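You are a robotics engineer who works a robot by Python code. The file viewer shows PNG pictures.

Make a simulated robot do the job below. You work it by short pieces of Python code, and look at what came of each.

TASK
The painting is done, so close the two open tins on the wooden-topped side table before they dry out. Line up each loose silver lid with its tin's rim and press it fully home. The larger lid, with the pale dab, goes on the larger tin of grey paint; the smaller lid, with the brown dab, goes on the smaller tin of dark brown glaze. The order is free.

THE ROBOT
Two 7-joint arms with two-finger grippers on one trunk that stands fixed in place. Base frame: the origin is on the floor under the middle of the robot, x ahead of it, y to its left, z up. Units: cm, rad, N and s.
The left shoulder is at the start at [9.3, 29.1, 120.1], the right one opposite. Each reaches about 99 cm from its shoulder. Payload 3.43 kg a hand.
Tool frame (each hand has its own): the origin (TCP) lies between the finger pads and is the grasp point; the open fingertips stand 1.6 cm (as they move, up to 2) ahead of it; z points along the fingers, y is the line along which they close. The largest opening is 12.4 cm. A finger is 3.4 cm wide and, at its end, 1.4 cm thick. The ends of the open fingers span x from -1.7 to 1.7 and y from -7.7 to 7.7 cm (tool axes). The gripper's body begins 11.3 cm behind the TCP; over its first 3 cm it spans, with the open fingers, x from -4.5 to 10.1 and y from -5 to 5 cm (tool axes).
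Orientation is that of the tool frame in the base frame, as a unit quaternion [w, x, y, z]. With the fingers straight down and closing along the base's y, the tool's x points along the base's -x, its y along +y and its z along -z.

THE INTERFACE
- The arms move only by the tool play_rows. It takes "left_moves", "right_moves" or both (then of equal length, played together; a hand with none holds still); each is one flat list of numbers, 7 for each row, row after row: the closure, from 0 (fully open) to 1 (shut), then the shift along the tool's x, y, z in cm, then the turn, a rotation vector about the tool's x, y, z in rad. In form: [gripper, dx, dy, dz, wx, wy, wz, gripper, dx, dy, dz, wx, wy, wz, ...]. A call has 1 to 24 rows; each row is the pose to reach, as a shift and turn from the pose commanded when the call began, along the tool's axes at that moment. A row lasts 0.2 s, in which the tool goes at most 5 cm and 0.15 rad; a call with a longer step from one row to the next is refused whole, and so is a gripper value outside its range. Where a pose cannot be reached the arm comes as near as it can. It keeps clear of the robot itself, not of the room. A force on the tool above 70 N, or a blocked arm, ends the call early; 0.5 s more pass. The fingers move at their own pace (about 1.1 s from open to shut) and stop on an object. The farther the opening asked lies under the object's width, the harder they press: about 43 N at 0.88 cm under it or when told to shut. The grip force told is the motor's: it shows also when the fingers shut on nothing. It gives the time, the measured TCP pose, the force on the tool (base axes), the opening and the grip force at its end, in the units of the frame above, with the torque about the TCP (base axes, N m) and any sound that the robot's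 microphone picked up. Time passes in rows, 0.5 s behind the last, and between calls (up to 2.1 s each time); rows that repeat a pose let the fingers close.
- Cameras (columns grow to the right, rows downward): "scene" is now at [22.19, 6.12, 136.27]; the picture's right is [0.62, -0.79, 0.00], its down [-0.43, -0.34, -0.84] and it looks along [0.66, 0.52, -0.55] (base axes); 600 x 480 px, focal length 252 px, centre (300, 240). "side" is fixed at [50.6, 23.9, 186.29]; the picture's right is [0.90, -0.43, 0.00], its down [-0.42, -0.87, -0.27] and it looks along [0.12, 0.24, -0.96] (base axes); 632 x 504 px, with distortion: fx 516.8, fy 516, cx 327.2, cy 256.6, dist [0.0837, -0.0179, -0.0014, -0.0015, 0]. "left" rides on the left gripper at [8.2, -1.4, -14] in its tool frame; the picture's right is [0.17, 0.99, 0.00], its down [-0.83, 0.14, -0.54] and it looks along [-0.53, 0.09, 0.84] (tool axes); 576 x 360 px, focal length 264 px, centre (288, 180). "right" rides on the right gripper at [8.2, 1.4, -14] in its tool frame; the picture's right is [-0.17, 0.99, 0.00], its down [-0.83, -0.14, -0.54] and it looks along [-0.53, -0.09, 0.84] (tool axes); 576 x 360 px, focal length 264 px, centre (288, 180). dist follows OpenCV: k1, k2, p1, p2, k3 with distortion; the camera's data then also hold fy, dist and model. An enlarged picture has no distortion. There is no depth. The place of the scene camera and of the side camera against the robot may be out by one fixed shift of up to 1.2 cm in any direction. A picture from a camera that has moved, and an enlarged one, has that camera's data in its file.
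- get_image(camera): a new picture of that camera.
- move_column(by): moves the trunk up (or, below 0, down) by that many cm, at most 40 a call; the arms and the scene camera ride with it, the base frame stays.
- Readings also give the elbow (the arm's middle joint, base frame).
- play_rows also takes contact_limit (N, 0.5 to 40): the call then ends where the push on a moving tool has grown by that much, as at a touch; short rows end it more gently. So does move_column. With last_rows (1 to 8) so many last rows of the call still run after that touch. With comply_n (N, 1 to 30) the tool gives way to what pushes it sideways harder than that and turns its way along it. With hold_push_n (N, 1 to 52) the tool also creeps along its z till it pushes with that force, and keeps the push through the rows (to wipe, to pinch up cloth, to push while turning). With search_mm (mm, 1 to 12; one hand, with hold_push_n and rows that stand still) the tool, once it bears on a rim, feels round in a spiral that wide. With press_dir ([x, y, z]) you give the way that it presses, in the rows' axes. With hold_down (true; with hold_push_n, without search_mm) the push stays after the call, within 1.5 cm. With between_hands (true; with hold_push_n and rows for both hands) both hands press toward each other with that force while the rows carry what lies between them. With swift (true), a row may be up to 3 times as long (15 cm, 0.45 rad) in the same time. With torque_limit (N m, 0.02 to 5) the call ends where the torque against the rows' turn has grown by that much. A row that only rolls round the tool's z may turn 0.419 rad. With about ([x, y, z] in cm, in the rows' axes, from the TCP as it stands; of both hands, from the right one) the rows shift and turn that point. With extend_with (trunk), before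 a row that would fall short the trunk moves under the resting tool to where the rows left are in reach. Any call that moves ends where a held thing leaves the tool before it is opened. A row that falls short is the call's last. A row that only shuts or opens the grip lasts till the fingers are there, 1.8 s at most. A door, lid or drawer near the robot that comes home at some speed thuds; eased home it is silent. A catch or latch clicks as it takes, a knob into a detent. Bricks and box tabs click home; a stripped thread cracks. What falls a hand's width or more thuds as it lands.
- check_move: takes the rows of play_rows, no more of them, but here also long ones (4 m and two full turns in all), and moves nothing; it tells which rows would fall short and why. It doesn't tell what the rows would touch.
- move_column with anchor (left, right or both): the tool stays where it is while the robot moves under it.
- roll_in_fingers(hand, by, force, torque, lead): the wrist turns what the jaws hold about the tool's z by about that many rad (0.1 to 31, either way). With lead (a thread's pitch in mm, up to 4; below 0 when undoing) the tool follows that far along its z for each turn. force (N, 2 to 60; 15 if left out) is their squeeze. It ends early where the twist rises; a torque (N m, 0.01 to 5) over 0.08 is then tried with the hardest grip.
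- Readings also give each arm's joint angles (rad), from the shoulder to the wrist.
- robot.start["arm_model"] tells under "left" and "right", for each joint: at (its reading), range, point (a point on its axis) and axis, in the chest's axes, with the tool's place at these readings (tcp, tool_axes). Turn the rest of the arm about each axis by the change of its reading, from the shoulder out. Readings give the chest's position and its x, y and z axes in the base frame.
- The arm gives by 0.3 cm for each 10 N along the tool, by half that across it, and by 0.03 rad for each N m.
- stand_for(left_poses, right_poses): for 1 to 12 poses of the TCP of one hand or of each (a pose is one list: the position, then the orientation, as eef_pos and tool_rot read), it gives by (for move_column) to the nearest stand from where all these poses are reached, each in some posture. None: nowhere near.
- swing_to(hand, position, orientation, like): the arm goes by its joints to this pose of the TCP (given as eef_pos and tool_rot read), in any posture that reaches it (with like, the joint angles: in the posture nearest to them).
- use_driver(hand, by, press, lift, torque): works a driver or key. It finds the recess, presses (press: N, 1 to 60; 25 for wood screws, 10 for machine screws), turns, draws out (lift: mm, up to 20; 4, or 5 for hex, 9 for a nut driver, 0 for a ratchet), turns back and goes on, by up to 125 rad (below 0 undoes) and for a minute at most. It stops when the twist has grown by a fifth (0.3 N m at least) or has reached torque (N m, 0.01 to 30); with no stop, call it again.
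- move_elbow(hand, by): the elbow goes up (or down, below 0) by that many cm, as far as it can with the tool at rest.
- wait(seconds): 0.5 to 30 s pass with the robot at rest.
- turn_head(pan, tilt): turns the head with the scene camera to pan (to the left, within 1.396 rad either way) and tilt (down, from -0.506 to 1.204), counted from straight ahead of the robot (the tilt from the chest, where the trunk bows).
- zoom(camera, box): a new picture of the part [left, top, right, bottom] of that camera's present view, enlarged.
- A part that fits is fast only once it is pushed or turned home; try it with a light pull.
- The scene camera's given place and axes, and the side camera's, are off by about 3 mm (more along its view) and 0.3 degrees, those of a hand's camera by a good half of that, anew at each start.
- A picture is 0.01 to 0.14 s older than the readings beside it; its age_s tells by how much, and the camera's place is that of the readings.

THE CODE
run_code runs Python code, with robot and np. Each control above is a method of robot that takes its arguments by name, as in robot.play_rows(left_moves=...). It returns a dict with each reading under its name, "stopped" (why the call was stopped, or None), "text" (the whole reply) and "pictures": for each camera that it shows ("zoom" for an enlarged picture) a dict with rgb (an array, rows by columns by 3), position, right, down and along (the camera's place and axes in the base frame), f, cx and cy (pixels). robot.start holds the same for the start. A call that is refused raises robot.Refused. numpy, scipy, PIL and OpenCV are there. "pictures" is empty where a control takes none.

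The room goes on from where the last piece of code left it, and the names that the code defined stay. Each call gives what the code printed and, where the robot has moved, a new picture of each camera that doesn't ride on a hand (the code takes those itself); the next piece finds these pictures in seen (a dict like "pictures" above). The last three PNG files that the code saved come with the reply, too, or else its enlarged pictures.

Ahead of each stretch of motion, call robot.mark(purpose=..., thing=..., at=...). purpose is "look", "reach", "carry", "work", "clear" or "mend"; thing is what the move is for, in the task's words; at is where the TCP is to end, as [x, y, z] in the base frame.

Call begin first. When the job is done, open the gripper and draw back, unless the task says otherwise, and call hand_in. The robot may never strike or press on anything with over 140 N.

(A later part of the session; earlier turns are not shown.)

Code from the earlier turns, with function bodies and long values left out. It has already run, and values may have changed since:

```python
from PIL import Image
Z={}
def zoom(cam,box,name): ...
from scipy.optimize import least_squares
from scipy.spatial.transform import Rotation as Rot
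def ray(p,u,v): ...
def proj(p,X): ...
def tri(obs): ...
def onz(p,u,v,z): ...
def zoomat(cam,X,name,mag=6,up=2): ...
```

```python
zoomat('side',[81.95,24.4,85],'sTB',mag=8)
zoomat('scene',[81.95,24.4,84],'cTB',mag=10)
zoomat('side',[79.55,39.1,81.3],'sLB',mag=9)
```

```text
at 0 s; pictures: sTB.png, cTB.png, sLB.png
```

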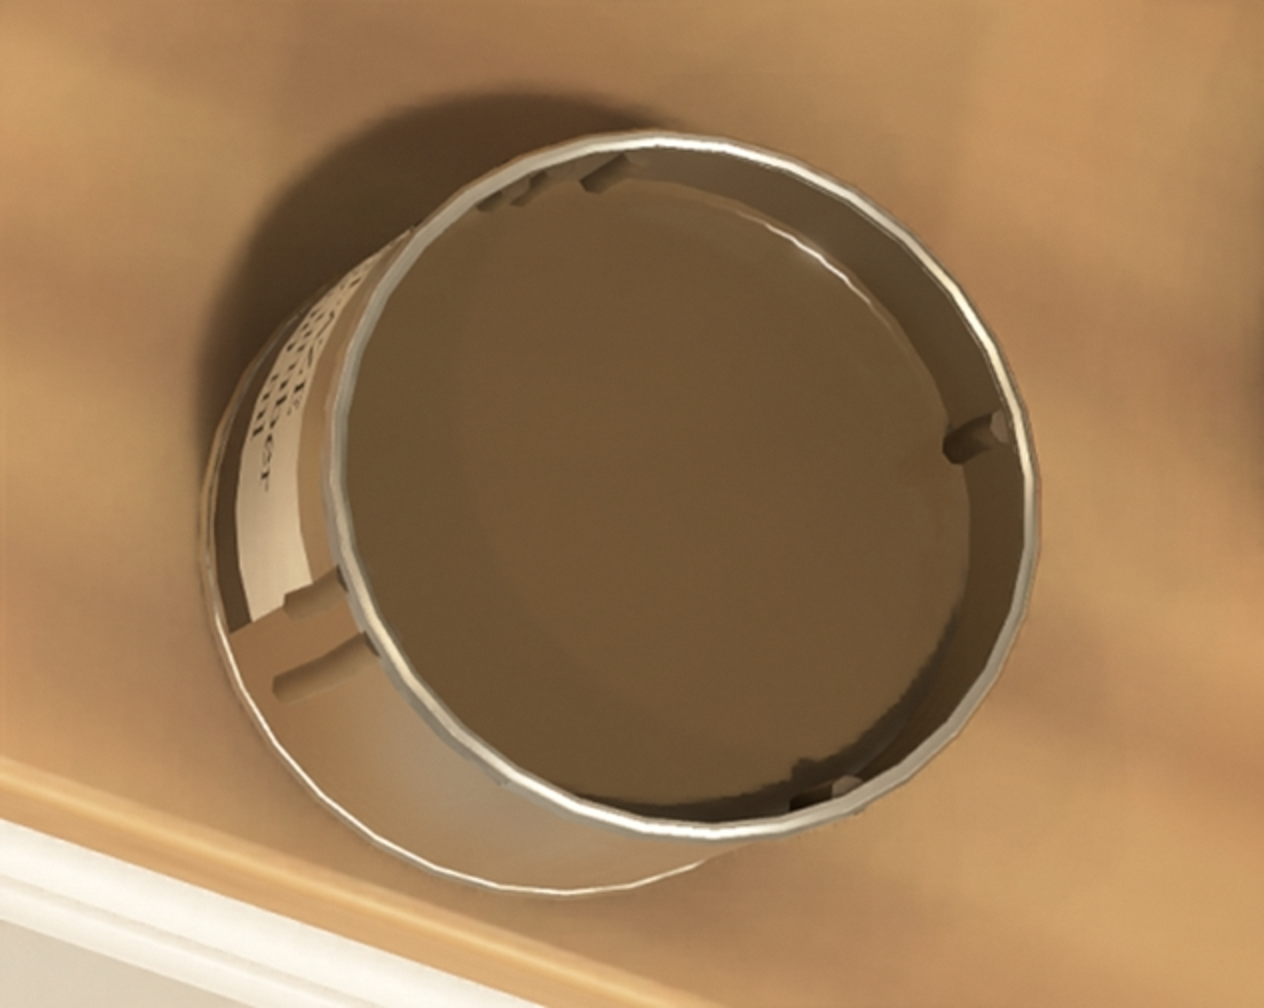

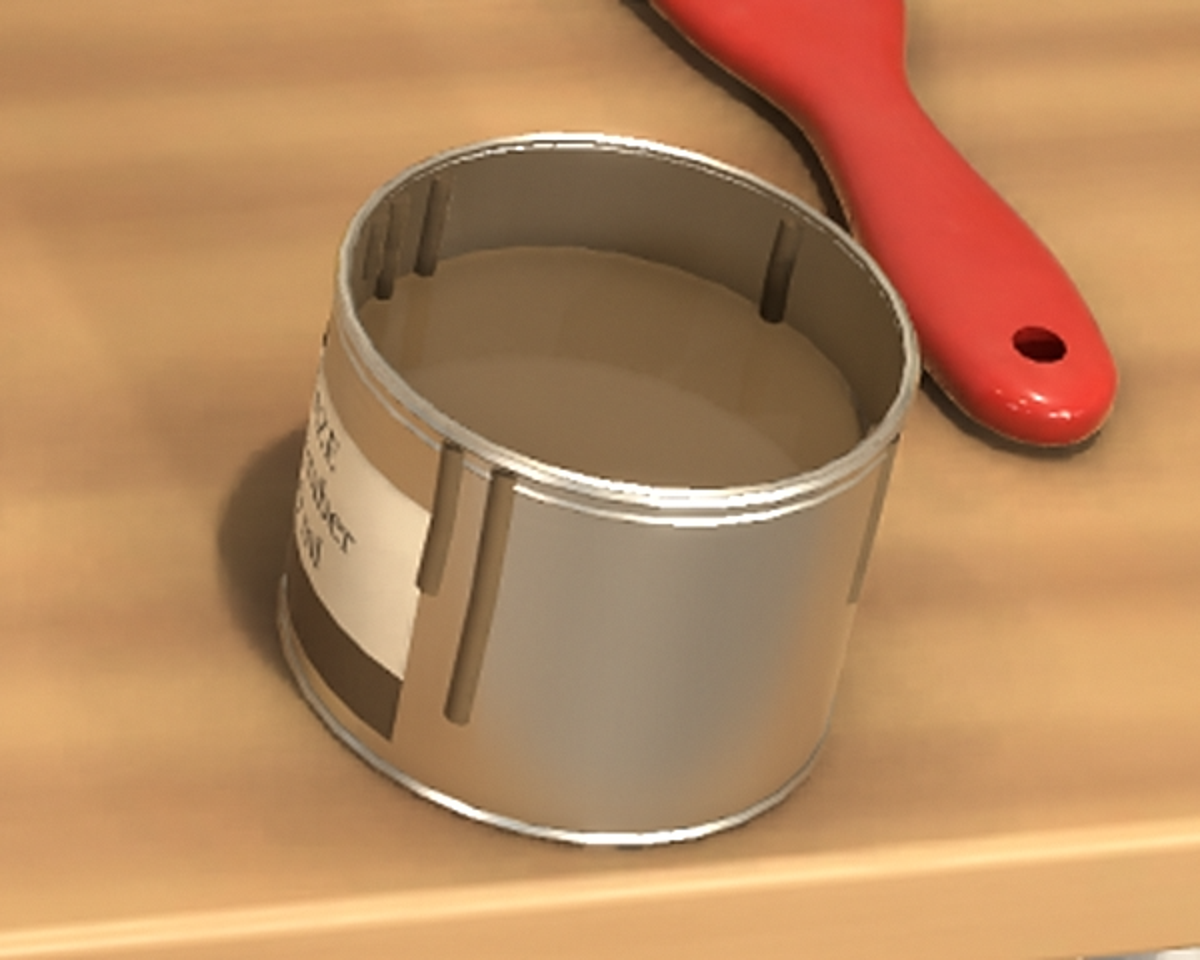

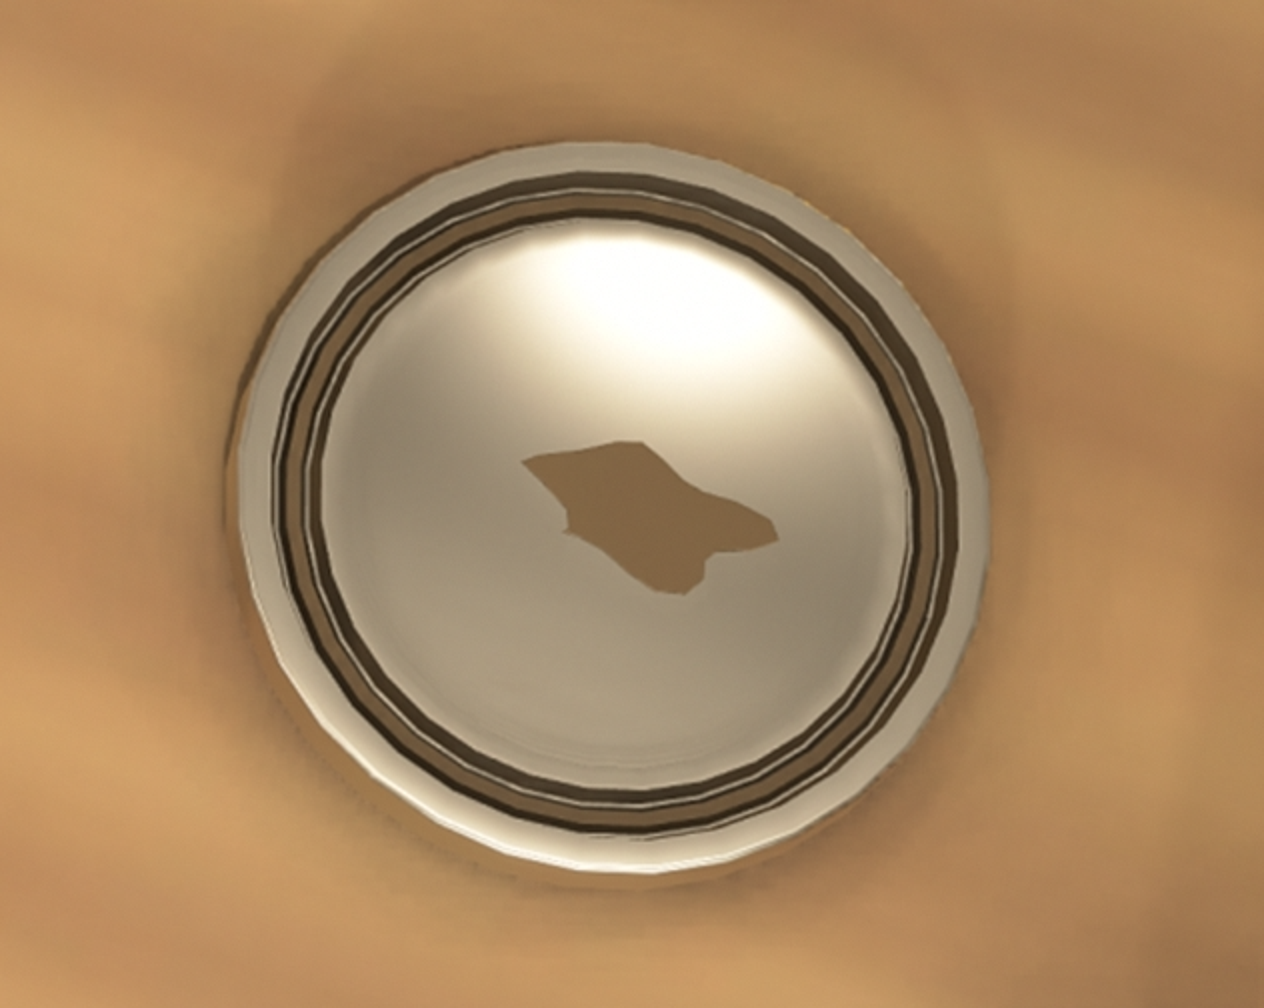

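```python
P={}
def add(obj,name,cam,pts,s=2): P.setdefault(obj,[]).append((name,cam,np.array(pts,float)/s))
add('LA','sLA','side',[(630,84),(760,103),(905,182),(995,295),(1038,450),(1018,590),(940,722),(805,826),(640,865),(490,842),(355,772),(258,645),(218,490),(245,345),(330,212),(465,120)])
add('LA','cLA','scene',[(650,216),(790,237),(900,305),(948,410),(915,515),(830,607),(700,677),(520,706),(380,686),(270,625),(217,520),(260,402),(370,300),(500,241)])
add('LA','lA','left',[(280,50),(370,72),(430,135),(445,195),(420,265),(350,313),(290,322),(200,302),(145,250),(123,180),(145,115),(205,65)],1)
add('LB','sLB','side',[(600,141),(720,159),(850,235),(945,345),(990,490),(970,635),(905,752),(790,838),(650,874),(510,853),(375,777),(275,640),(239,500),(258,360),(335,240),(460,165)])
add('LB','cLB','scene',[(560,280),(700,300),(820,370),(888,495),(860,585),(770,655),(610,691),(450,668),(330,590),(265,470),(310,365),(420,301)])
add('LB','rLB','right',[(660,138),(780,158),(850,220),(873,295),(835,410),(730,520),(590,590),(450,610),(330,585),(260,515),(245,440),(285,330),(390,230),(520,163)])
add('TA','sTA','side',[(620,135),(745,161),(855,243),(912,380),(895,510),(830,605),(740,668),(620,703),(500,692),(390,645),(320,560),(285,440),(305,330),(380,225),(490,158)])
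add('TA','cTA','scene',[(640,132),(750,145),(830,195),(845,245),(790,325),(680,392),(560,430),(440,441),(330,420),(265,375),(257,335),(500,152)])
add('TA','lTA','left',[(250,143),(210,170),(180,205),(168,245),(178,285),(205,312),(250,328)],1)
add('TB','sTB','side',[(660,141),(790,166),(910,238),(995,350),(1032,500),(1005,650),(910,772),(720,832),(600,815),(500,770),(400,668),(345,550),(336,430),(375,300),(460,205),(560,155)])
add('TB','cTB','scene',[(570,138),(700,160),(830,225),(905,320),(910,390),(850,460),(700,497),(570,480),(450,430),(370,350),(343,270),(380,195),(470,150)])
add('TB','lTB','left',[(160,175),(230,183),(300,215),(340,255),(345,285),(320,313),(270,322),(200,308),(140,273),(110,230),(117,195)],1)
add('TAb','sTA','side',[(985,640),(960,765),(900,845),(810,908),(690,937),(580,920),(490,872)])
add('TAb','cTA','scene',[(938,630),(900,708),(780,795),(680,828),(560,843),(470,830),(400,790)])
add('TAb','lTA','left',[(240,37),(190,50),(150,85),(132,120)],1)
add('TBb','sTB','side',[(205,520),(225,650),(280,755),(375,838),(470,882),(560,892),(660,878)])
add('TBb','cTB','scene',[(282,620),(320,710),(420,790),(520,828),(630,840),(730,825),(805,775)])
add('TBb','lTB','left',[(290,48),(340,55),(400,85),(440,125),(260,55)],1)
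add('LAb','cLA','scene',[(260,660),(380,735),(520,755),(680,732),(800,680),(900,605)])
add('LAb','lA','left',[(290,36),(370,55),(420,95),(450,150)],1)
add('LBb','cLB','scene',[(290,600),(400,695),(520,732),(620,738),(750,715),(840,650)])
add('LBb','rLB','right',[(215,420),(250,305),(350,205),(480,135),(620,103),(740,118)])
def camfix(p,e):
    # e: shift (cam axes), rot (cam axes)
    B=np.c_[p['right'],p['down'],p['along']]
    B2=B@Rot.from_rotvec(e[3:6]).as_matrix()
    q=dict(p); q['position']=p['position']+B@e[:3]; q['right'],q['down'],q['along']=B2.T
    return q
cams=['side','scene','left','right']
def circs(x):
    zt=x[0]
    return {'LA':(x[1],x[2],zt+x[3],x[4]),'LAb':(x[1],x[2],zt,x[4]),'LB':(x[5],x[6],zt+x[7],x[8]),'LBb':(x[5],x[6],zt,x[8]),
     'TA':(x[9],x[10],zt+x[11],x[12]),'TAb':(x[9],x[10],zt+0.1,x[12]+x[17]),'TB':(x[13],x[14],zt+x[15],x[16]),'TBb':(x[13],x[14],zt+0.1,x[16]+x[17])}
def cres(q,pts,c):
    return [np.hypot(*(onz(q,u,v,c[2])[:2]-c[:2]))-c[3] for u,v in pts]
def camq(x,name,cam):
    i=cams.index(cam); q=camfix(Z[name],x[18+6*i:24+6*i])
    if cam in('side','scene'): q['position']=q['position']+x[42:45]
    return q
def F(x):
    C=circs(x); r=[]
    for o,l in P.items():
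        for name,cam,pts in l:
            r+=list(np.array(cres(camq(x,name,cam),pts,np.array(C[o])))/(0.1 if o in('LAb','LBb') else 0.04))
    for i,c in enumerate(cams):
        e=x[18+6*i:24+6*i]; s=1 if i<2 else 0.55
        r+=list(e[:3]/(np.array([.3,.3,.45])*s))+list(e[3:]/(0.005*s))
    r+=list(x[42:45]/0.6)
    return np.array(r)
x0=np.r_[80.3,59.2,58.6,1,4.7,79.5,39.1,1,4.3,55.6,77.2,8,4.5,82,24.4,7,4.1,0,np.zeros(27)]
s=least_squares(F,x0); X=s.x
sd=np.sqrt(np.diag(np.linalg.inv(s.jac.T@s.jac)))
np.set_printoptions(precision=3,suppress=True,linewidth=150)
for k,v in circs(X).items(): print(k,np.array(v))
print(sd[:18]); print(X[18:42].reshape(4,6),X[42:]); print(np.sqrt(np.mean(s.fun**2)))
```

```text
LA [59.746 58.389 80.84   4.855]
LAb [59.746 58.389 80.032  4.855]
LB [79.463 38.675 80.871  4.362]
LBb [79.463 38.675 80.032  4.362]
TA [56.046 76.599 88.429  4.613]
TAb [56.046 76.599 80.132  4.683]
TB [82.028 24.008 86.877  4.132]
TBb [82.028 24.008 80.132  4.202]
[0.287 0.204 0.175 0.026 0.024 0.277 0.156 0.028 0.021 0.198 0.233 0.046 0.023 0.292 0.165 0.039 0.02  0.016]
[[ 0.053  0.052  0.405 -0.001 -0.002  0.003]
 [ 0.088 -0.043 -0.038 -0.002 -0.     0.001]
 [-0.03   0.049 -0.185  0.006 -0.001 -0.001]
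 [ 0.05  -0.065  0.047  0.005 -0.002 -0.003]] [ 0.434 -0.355 -0.57 ]
0.9480214338343768
at 0 s; pictures: none, as the robot has not moved
```

```python
l0=Z['left0']
print(onz(l0,683/2,35/2,80),onz(l0,937/2,525/2,80))
zoom('scene',[0,0,300,240],'c1'); zoom('scene',[0,200,300,440],'c2'); zoom('side',[0,0,316,320],'s1')
for n in ['c1','c2','s1']:
    im=Image.fromarray(Z[n]['rgb']); im.resize((im.width*2,im.height*2),Image.BICUBIC).save(n+'.png')
```

```text
[33.827 65.706 80.   ] [ 75.936 108.192  80.   ]
c1 {'position': array([ 22.19,   6.12, 136.27]), 'right': array([ 0.616, -0.788,  0.   ]), 'down': array([-0.43 , -0.336, -0.838]), 'along': array([ 0.66 ,  0.516, -0.546]), 'f': 504.7, 'cx': 600.0, 'cy': 480.0, 'age_s': 0.044, 'rgb': (480, 600, 3)}
c2 {'position': array([ 22.19,   6.12, 136.27]), 'right': array([ 0.616, -0.788,  0.   ]), 'down': array([-0.43 , -0.336, -0.838]), 'along': array([ 0.66 ,  0.516, -0.546]), 'f': 504.7, 'cx': 600.0, 'cy': 80.0, 'age_s': 0.044, 'rgb': (480, 600, 3)}
s1 {'position': array([ 50.6 ,  23.9 , 186.29]), 'right': array([ 0.902, -0.432,  0.   ]), 'down': array([-0.416, -0.869, -0.267]), 'along': array([ 0.115,  0.24 , -0.964]), 'f': 826.9, 'cx': 511.3, 'cy': 402.7, 'age_s': 0.019, 'rgb': (504, 632, 3)}
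at 0 s; pictures: c1.png, c2.png, s1.png
```

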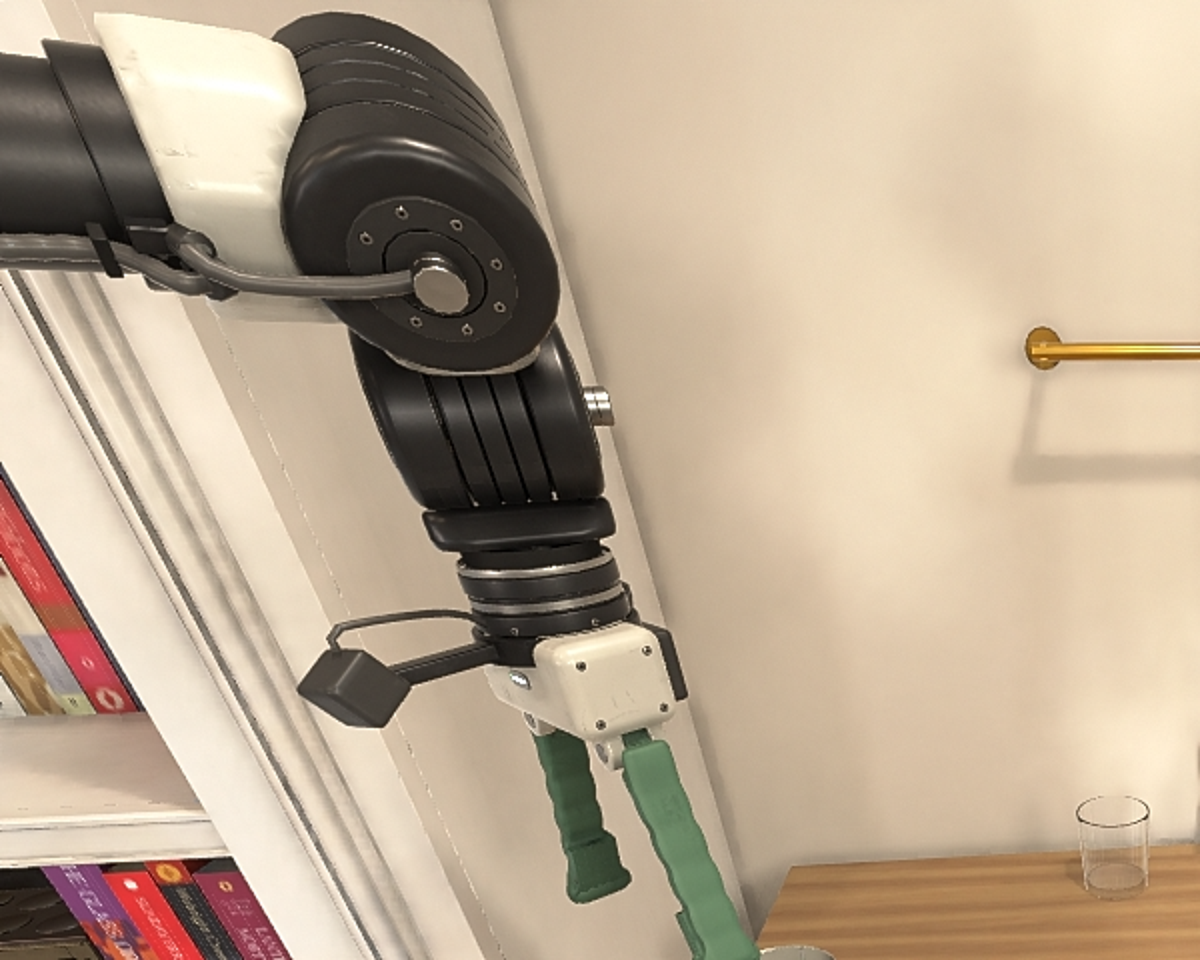

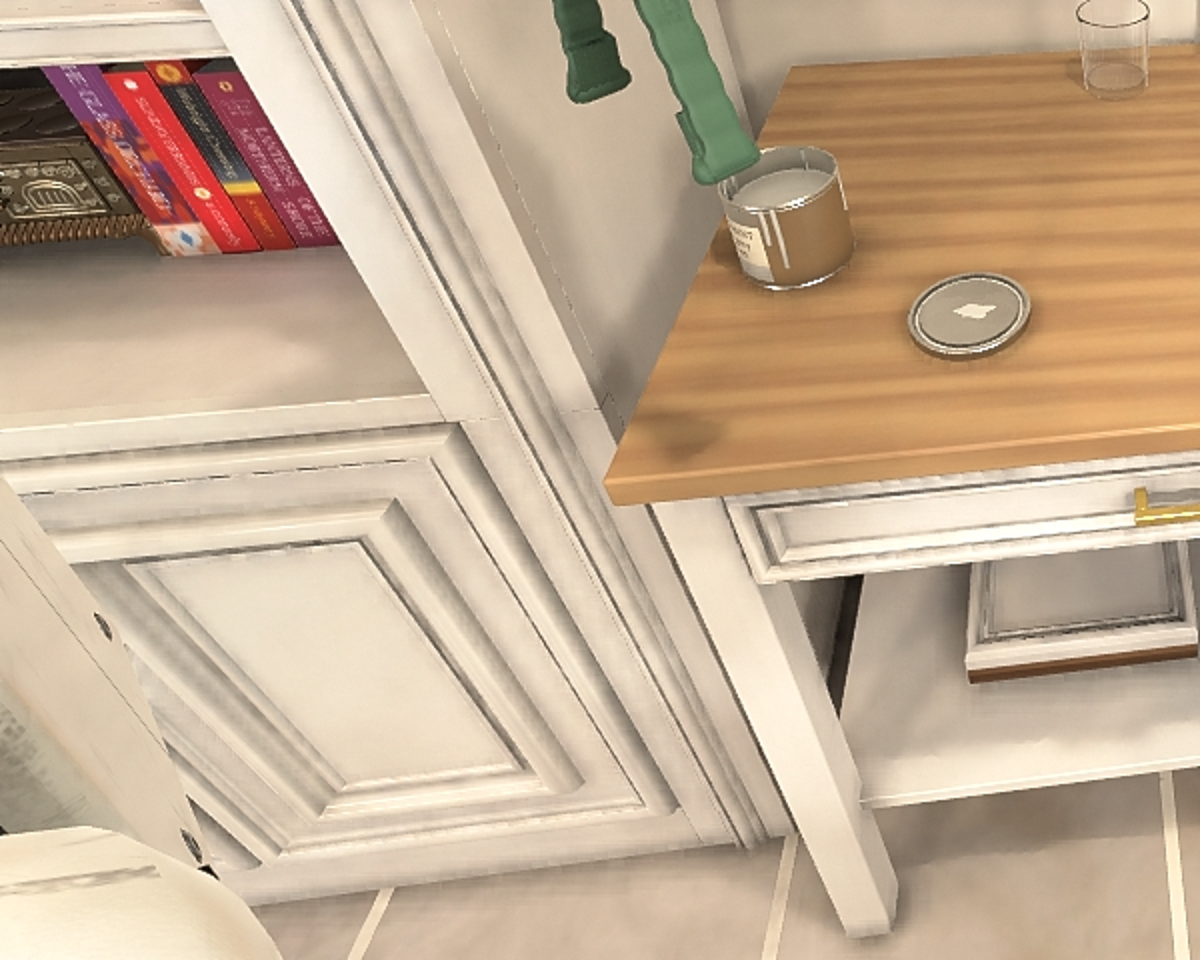

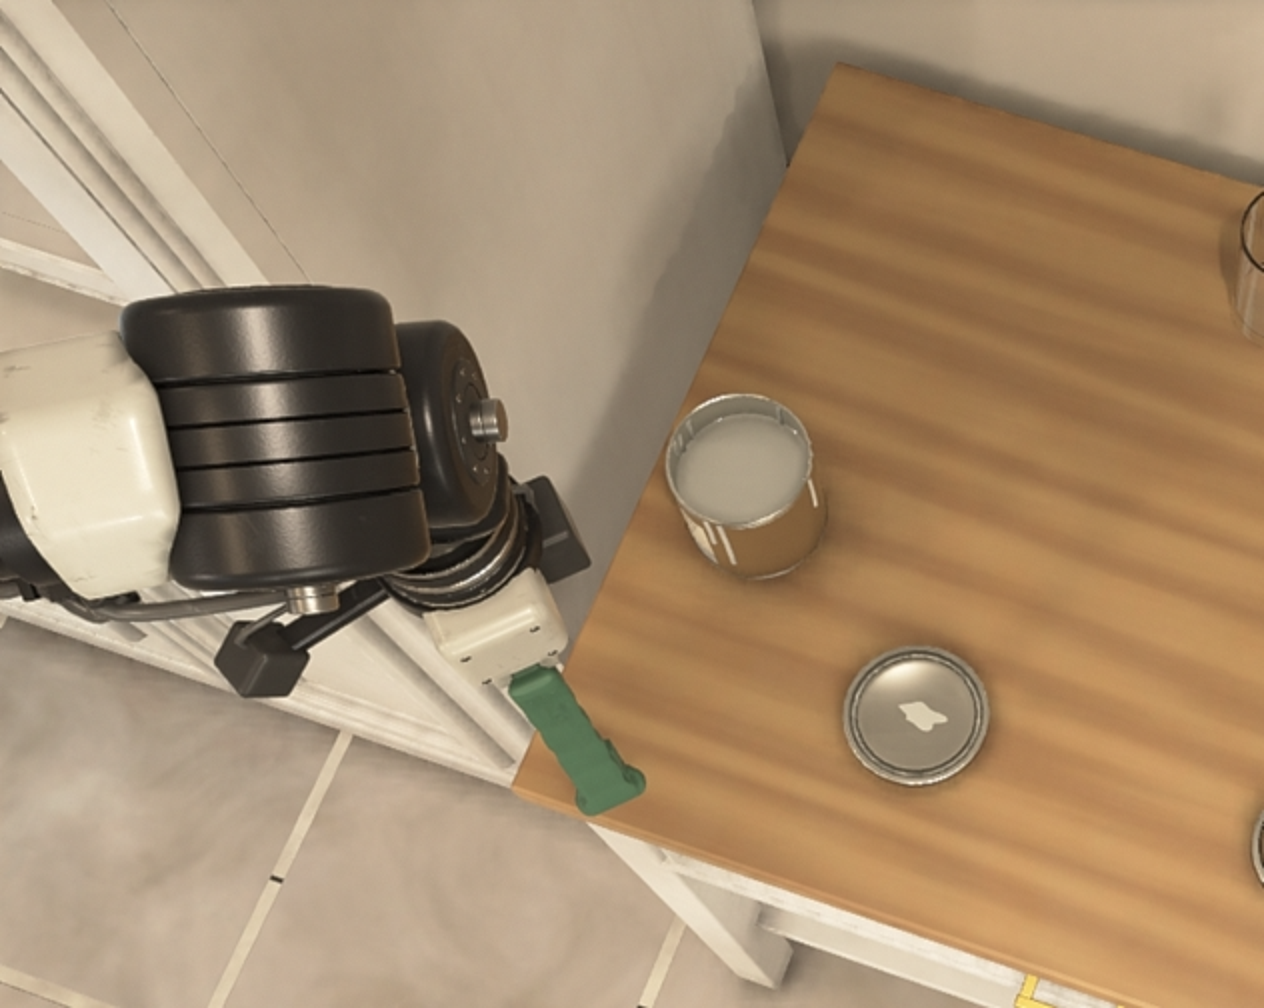

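```python
def vline(a,b):
    (o1,d1),(o2,d2)=ray(*a),ray(*b)
    t=np.linalg.solve(np.c_[d1[:2],-d2[:2]],(o2-o1)[:2]); return (o1+d1*t[0])[:2]
print('seam',vline((Z['s1'],105/2,5/2),(Z['c2'],436/2,0)),vline((Z['s1'],308/2,278/2),(Z['c2'],605/2,395/2)))
print('back',vline((Z['s1'],752/2,0),(Z['c1'],490/2,0)))
print('front',vline((Z['s1'],52/2,0),(Z['c2'],412/2,0)))
print('floor',onz(Z['c2'],750/2,848/2,0),onz(Z['c2'],790/2,833/2,0),onz(Z['c2'],260/2,905/2,0))
def Rdown(yaw): return Rot.from_euler('z',yaw)*Rot.from_quat([0,1,0,0])
def wq(R): q=R.as_quat(); return [q[3],q[0],q[1],q[2]]
def Rq(q): return Rot.from_quat([q[1],q[2],q[3],q[0]])
for yaw in [0,0.3,0.6,0.8,-0.4]:
    q=wq(Rdown(yaw))
    print(yaw,robot.stand_for(left_poses=[[59.7,58.4,82]+q,[56,76.6,90]+q,[56,76.6,97]+q])['text'])
    print(yaw,robot.stand_for(left_poses=[[79.5,38.7,82]+q,[82,24,88]+q,[82,24,95]+q])['text'])
    print(yaw,'R',robot.stand_for(right_poses=[[79.5,38.7,82]+q,[82,24,88]+q,[82,24,95]+q])['text'])
```

```text
seam [38.981 80.912] [38.827 82.44 ]
back [ 71.537 114.091]
front [37.639 80.185]
floor [33.457 84.007  0.   ] [37.385 81.651  0.   ] [ -4.855 123.371   0.   ]
0 by: -10.0
0 by: None
0 R by: None
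0.3 by: -10.0
0.3 by: None
0.3 R by: None
0.6 by: -10.0
0.6 by: None
0.6 R by: None
0.8 by: -10.0
0.8 by: None
0.8 R by: None
-0.4 by: -10.0
-0.4 by: None
-0.4 R by: None
at 0 s; pictures: scene, side
```

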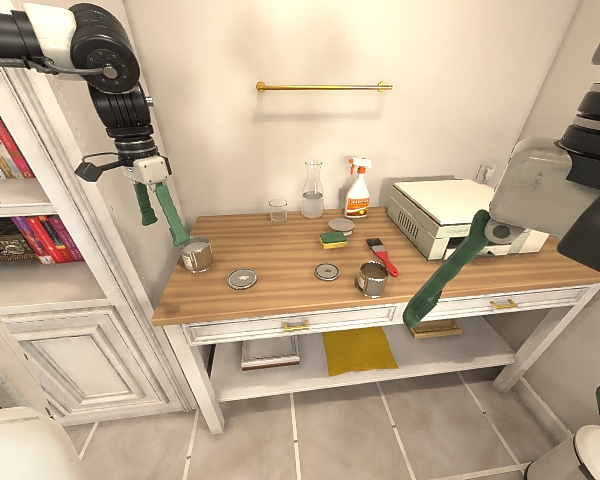

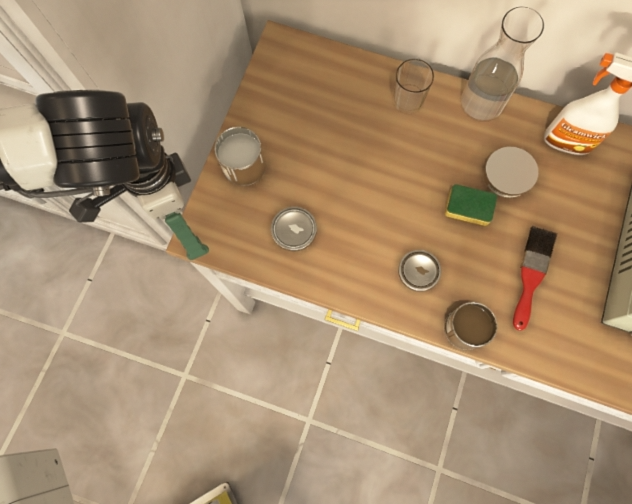

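```python
def Rt(yaw,tilt): # tilt>0: fingers point away from the robot
    return Rot.from_euler('z',yaw)*Rot.from_euler('y',-tilt)*Rot.from_quat([0,1,0,0])
print(Rt(0,0.3).as_matrix())
for nm,pos,yaw in [('LB',[79.5,38.7,82],0.13),('TB',[82,24,88],-0.07),('TBup',[82,24,92],-0.07),('LA',[59.7,58.4,82],0.5),('TA',[56,76.6,90],0.8),('TAup',[56,76.6,94],0.8)]:
    out=[]
    for t in [0,0.05,0.1,0.15,0.2,0.3,0.4,0.5]:
        out.append((t,robot.stand_for(left_poses=[pos+wq(Rt(yaw,t))])['by']))
    print(nm,out)
```

```text
[[-0.955  0.     0.296]
 [ 0.     1.     0.   ]
 [-0.296  0.    -0.955]]
LB [(0, -20.0), (0.05, -20.0), (0.1, -20.0), (0.15, -20.0), (0.2, -20.0), (0.3, -20.0), (0.4, -10.0), (0.5, -10.0)]
TB [(0, None), (0.05, -10.0), (0.1, -20.0), (0.15, -20.0), (0.2, -20.0), (0.3, -20.0), (0.4, -20.0), (0.5, -10.0)]
TBup [(0, None), (0.05, None), (0.1, -10.0), (0.15, -20.0), (0.2, -20.0), (0.3, -20.0), (0.4, -20.0), (0.5, -10.0)]
LA [(0, 0.0), (0.05, 0.0), (0.1, 0.0), (0.15, 0.0), (0.2, 0.0), (0.3, 0.0), (0.4, 0.0), (0.5, 0.0)]
TA [(0, -10.0), (0.05, -10.0), (0.1, -10.0), (0.15, -10.0), (0.2, -10.0), (0.3, 0.0), (0.4, 0.0), (0.5, 0.0)]
TAup [(0, -10.0), (0.05, -10.0), (0.1, -10.0), (0.15, -10.0), (0.2, -10.0), (0.3, 0.0), (0.4, 0.0), (0.5, 0.0)]
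at 0 s; pictures: scene, side
```

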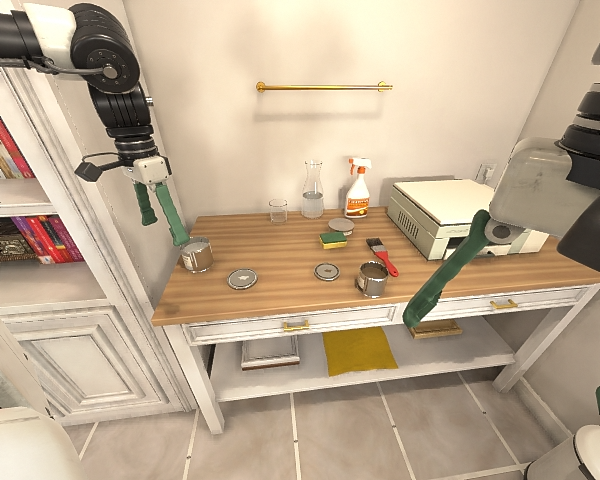

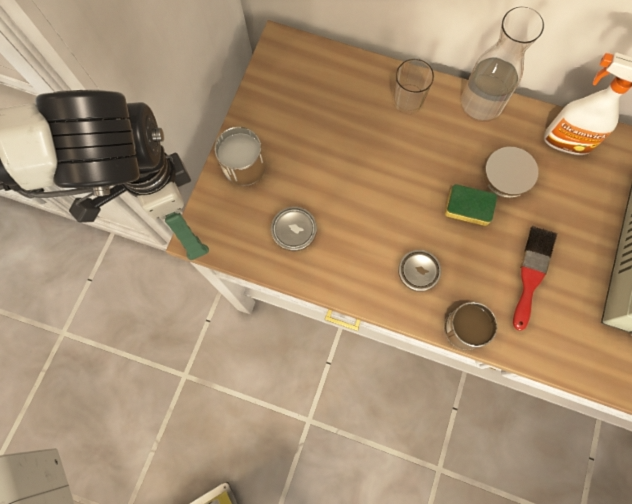

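```python
zoomat('scene',[42.6,60,112],'cF',mag=4)
zoomat('scene',[43.3,6.5,121],'cFR',mag=2.5)
zoom('left',[100,100,480,360],'lF')
im=Image.fromarray(Z['lF']['rgb']); im.resize((im.width*2,im.height*2),Image.BICUBIC).save('lF.png')
```

```text
lF {'position': array([ 34.33,  58.56, 121.44]), 'right': array([-0.166,  0.986, -0.001]), 'down': array([0.831, 0.141, 0.539]), 'along': array([ 0.531,  0.089, -0.843]), 'f': 365.2, 'cx': 285.2, 'cy': 110.8, 'age_s': 0.049, 'rgb': (360, 576, 3)}
at 0 s; pictures: cF.png, cFR.png, lF.png
```

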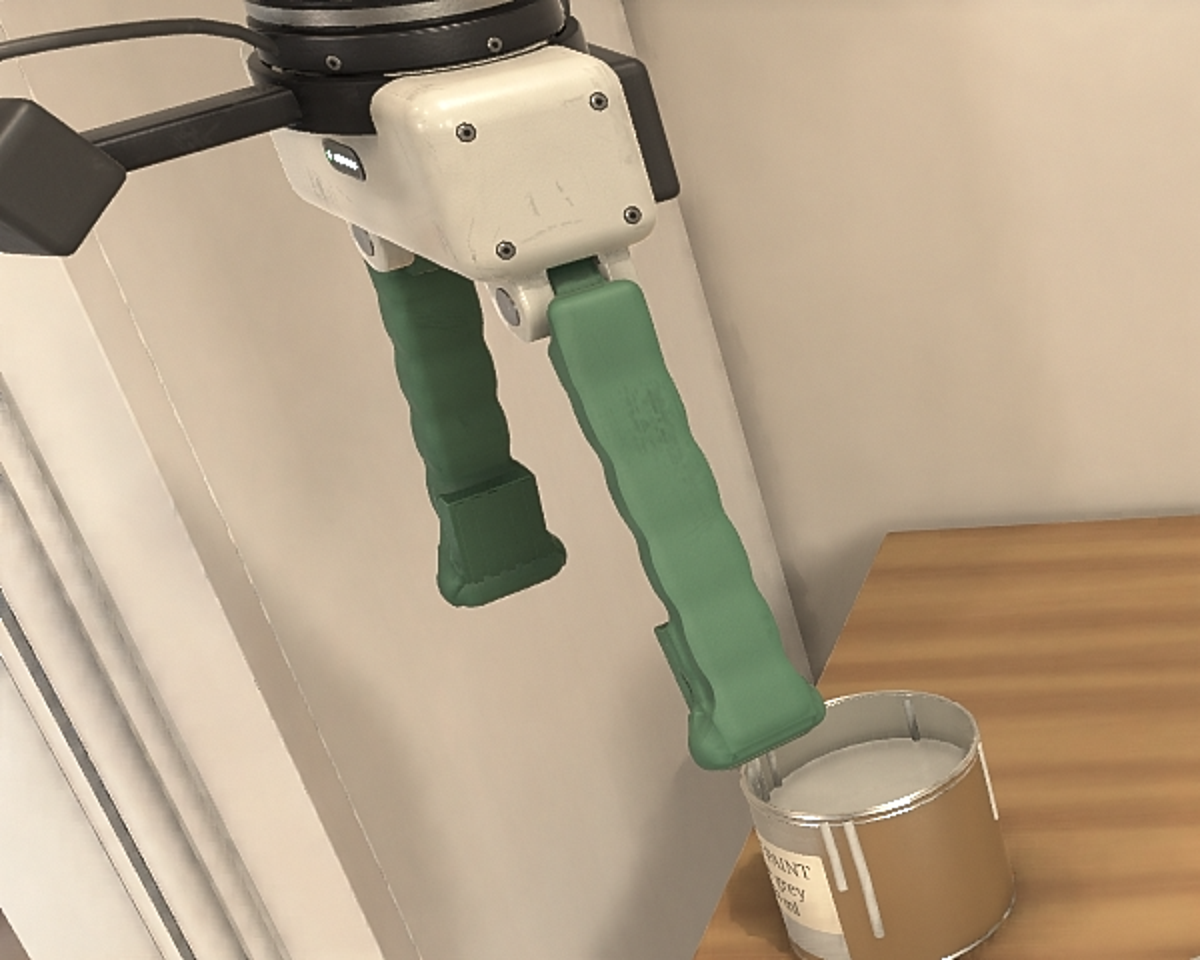

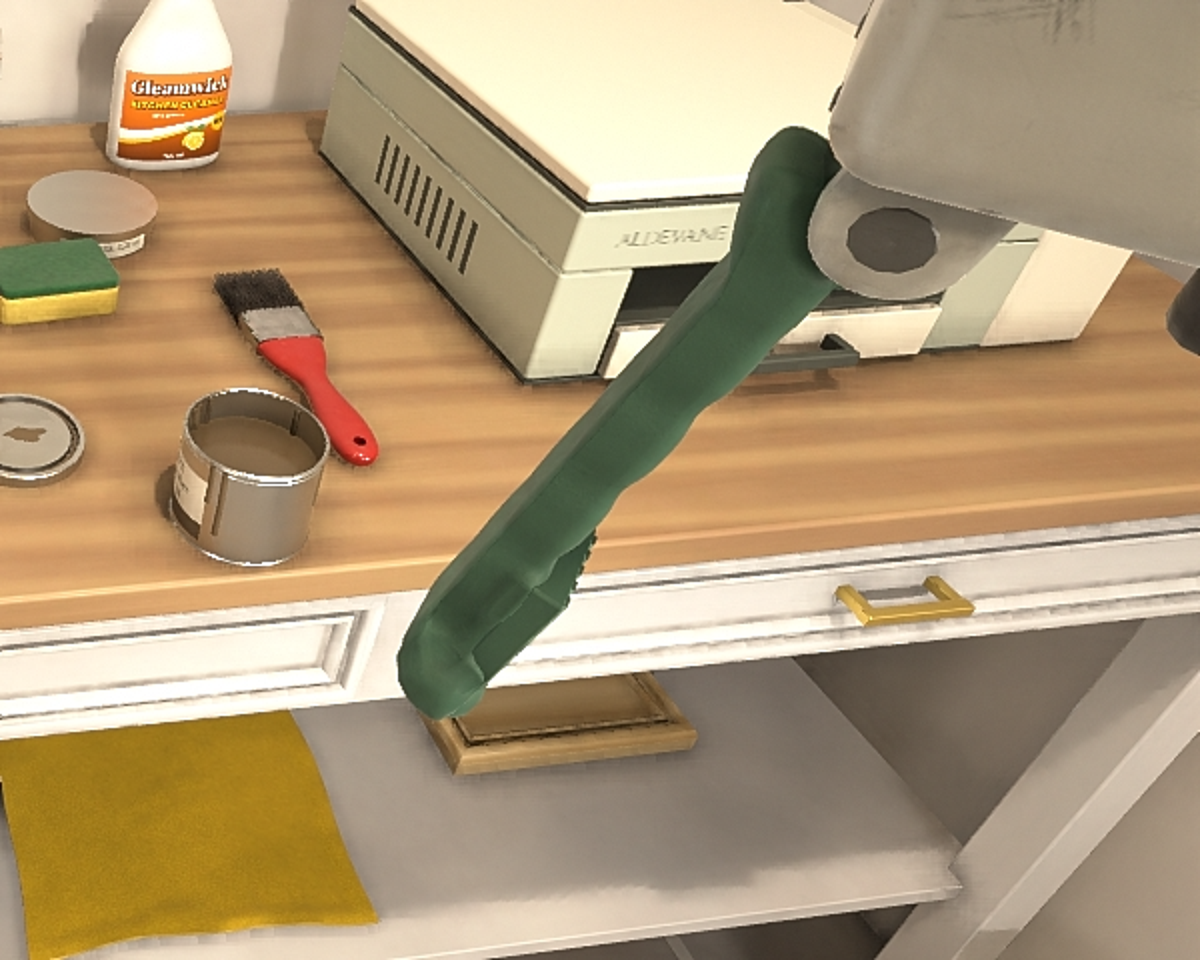

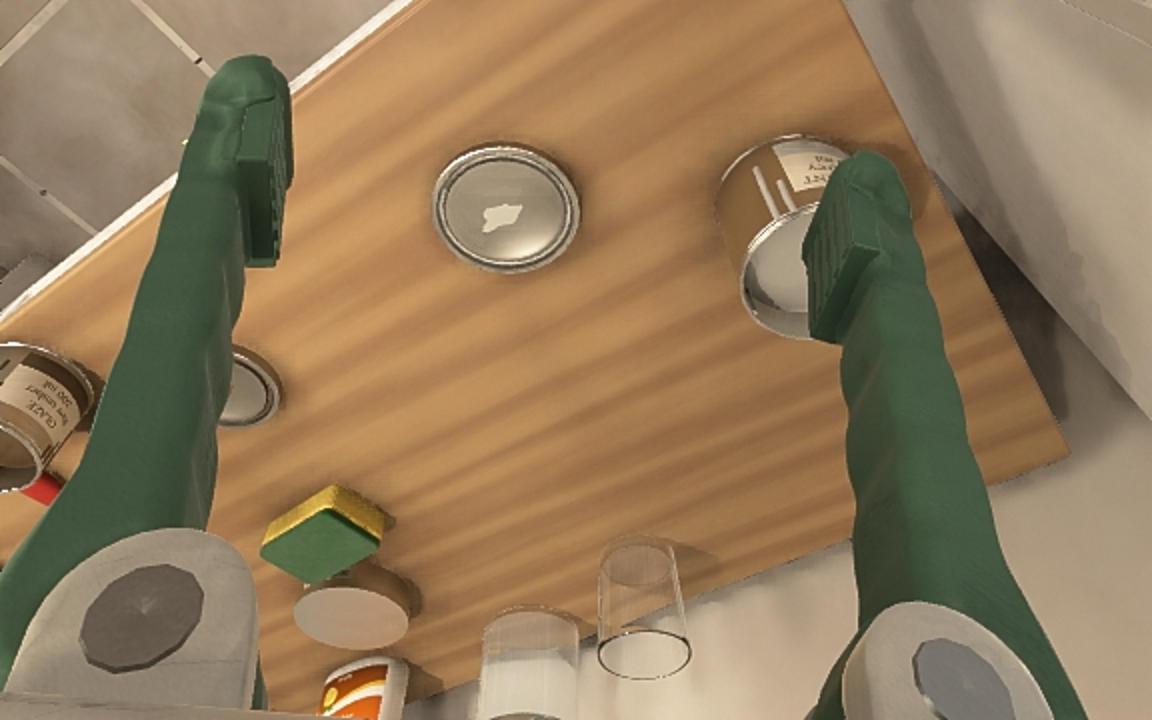

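```python
st=robot.start
def totool(Xw,r=st,h='left'): return Rq(r[h+'_tool_rot']).inv().apply(np.array(Xw)-r[h+'_eef_pos'])
cF=camq(X,'cF','scene'); lF=camq(X,'lF','left')
for nm,a,b in [('piv+',(362,243),(960,685)),('piv-',(507,307),(142,615)),('pad top near',(447,497),(852,245)),('pad top far',(535,473),(808,340)),('pad bot near',(470,582),(838,168)),('pad bot far',(552,555),(803,255)),('pad- top near',(654,628),(268,160))]:
    for c1,c2 in[(cF,lF),(Z['cF'],Z['lF'])]:
        x,r=tri([(c1,a[0]/2,a[1]/2),(c2,b[0]/2,b[1]/2)]); print(nm,totool(x),r,end=' | ')
    print()
zoomat('scene',[42.6,53,107.2],'cT1',mag=12)
zoomat('scene',[43.3,7.5,116.9],'cT2',mag=6)
zoomat('side',[42.6,53,107.2],'sT1',mag=10)
```

```text
piv+ [  1.77   3.26 -10.54] [0.19 0.19] | piv+ [  2.66   2.58 -11.21] [0.08 0.08] | 
piv- [  1.62  -4.16 -10.54] [0.15 0.15] | piv- [  2.2   -3.79 -10.96] [0.05 0.05] | 
pad top near [ 1.45  5.15 -2.44] [0.05 0.05] | pad top near [ 2.16  4.49 -3.55] [0.14 0.14] | 
pad top far [-1.04  5.19 -2.29] [0.12 0.12] | pad top far [-0.23  4.59 -3.34] [0.12 0.12] | 
pad bot near [1.57 5.76 0.53] [0.03 0.03] | pad bot near [ 2.17  5.2  -0.6 ] [0.12 0.12] | 
pad bot far [-0.89  5.84  0.66] [0.03 0.03] | pad bot far [-0.17  5.28 -0.45] [0.11 0.11] | 
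pad- top near [ 1.4  -5.97 -2.22] [0.12 0.12] | pad- top near [ 1.81 -5.59 -2.87] [0.18 0.18] |
at 0 s; pictures: cT1.png, cT2.png, sT1.png
```

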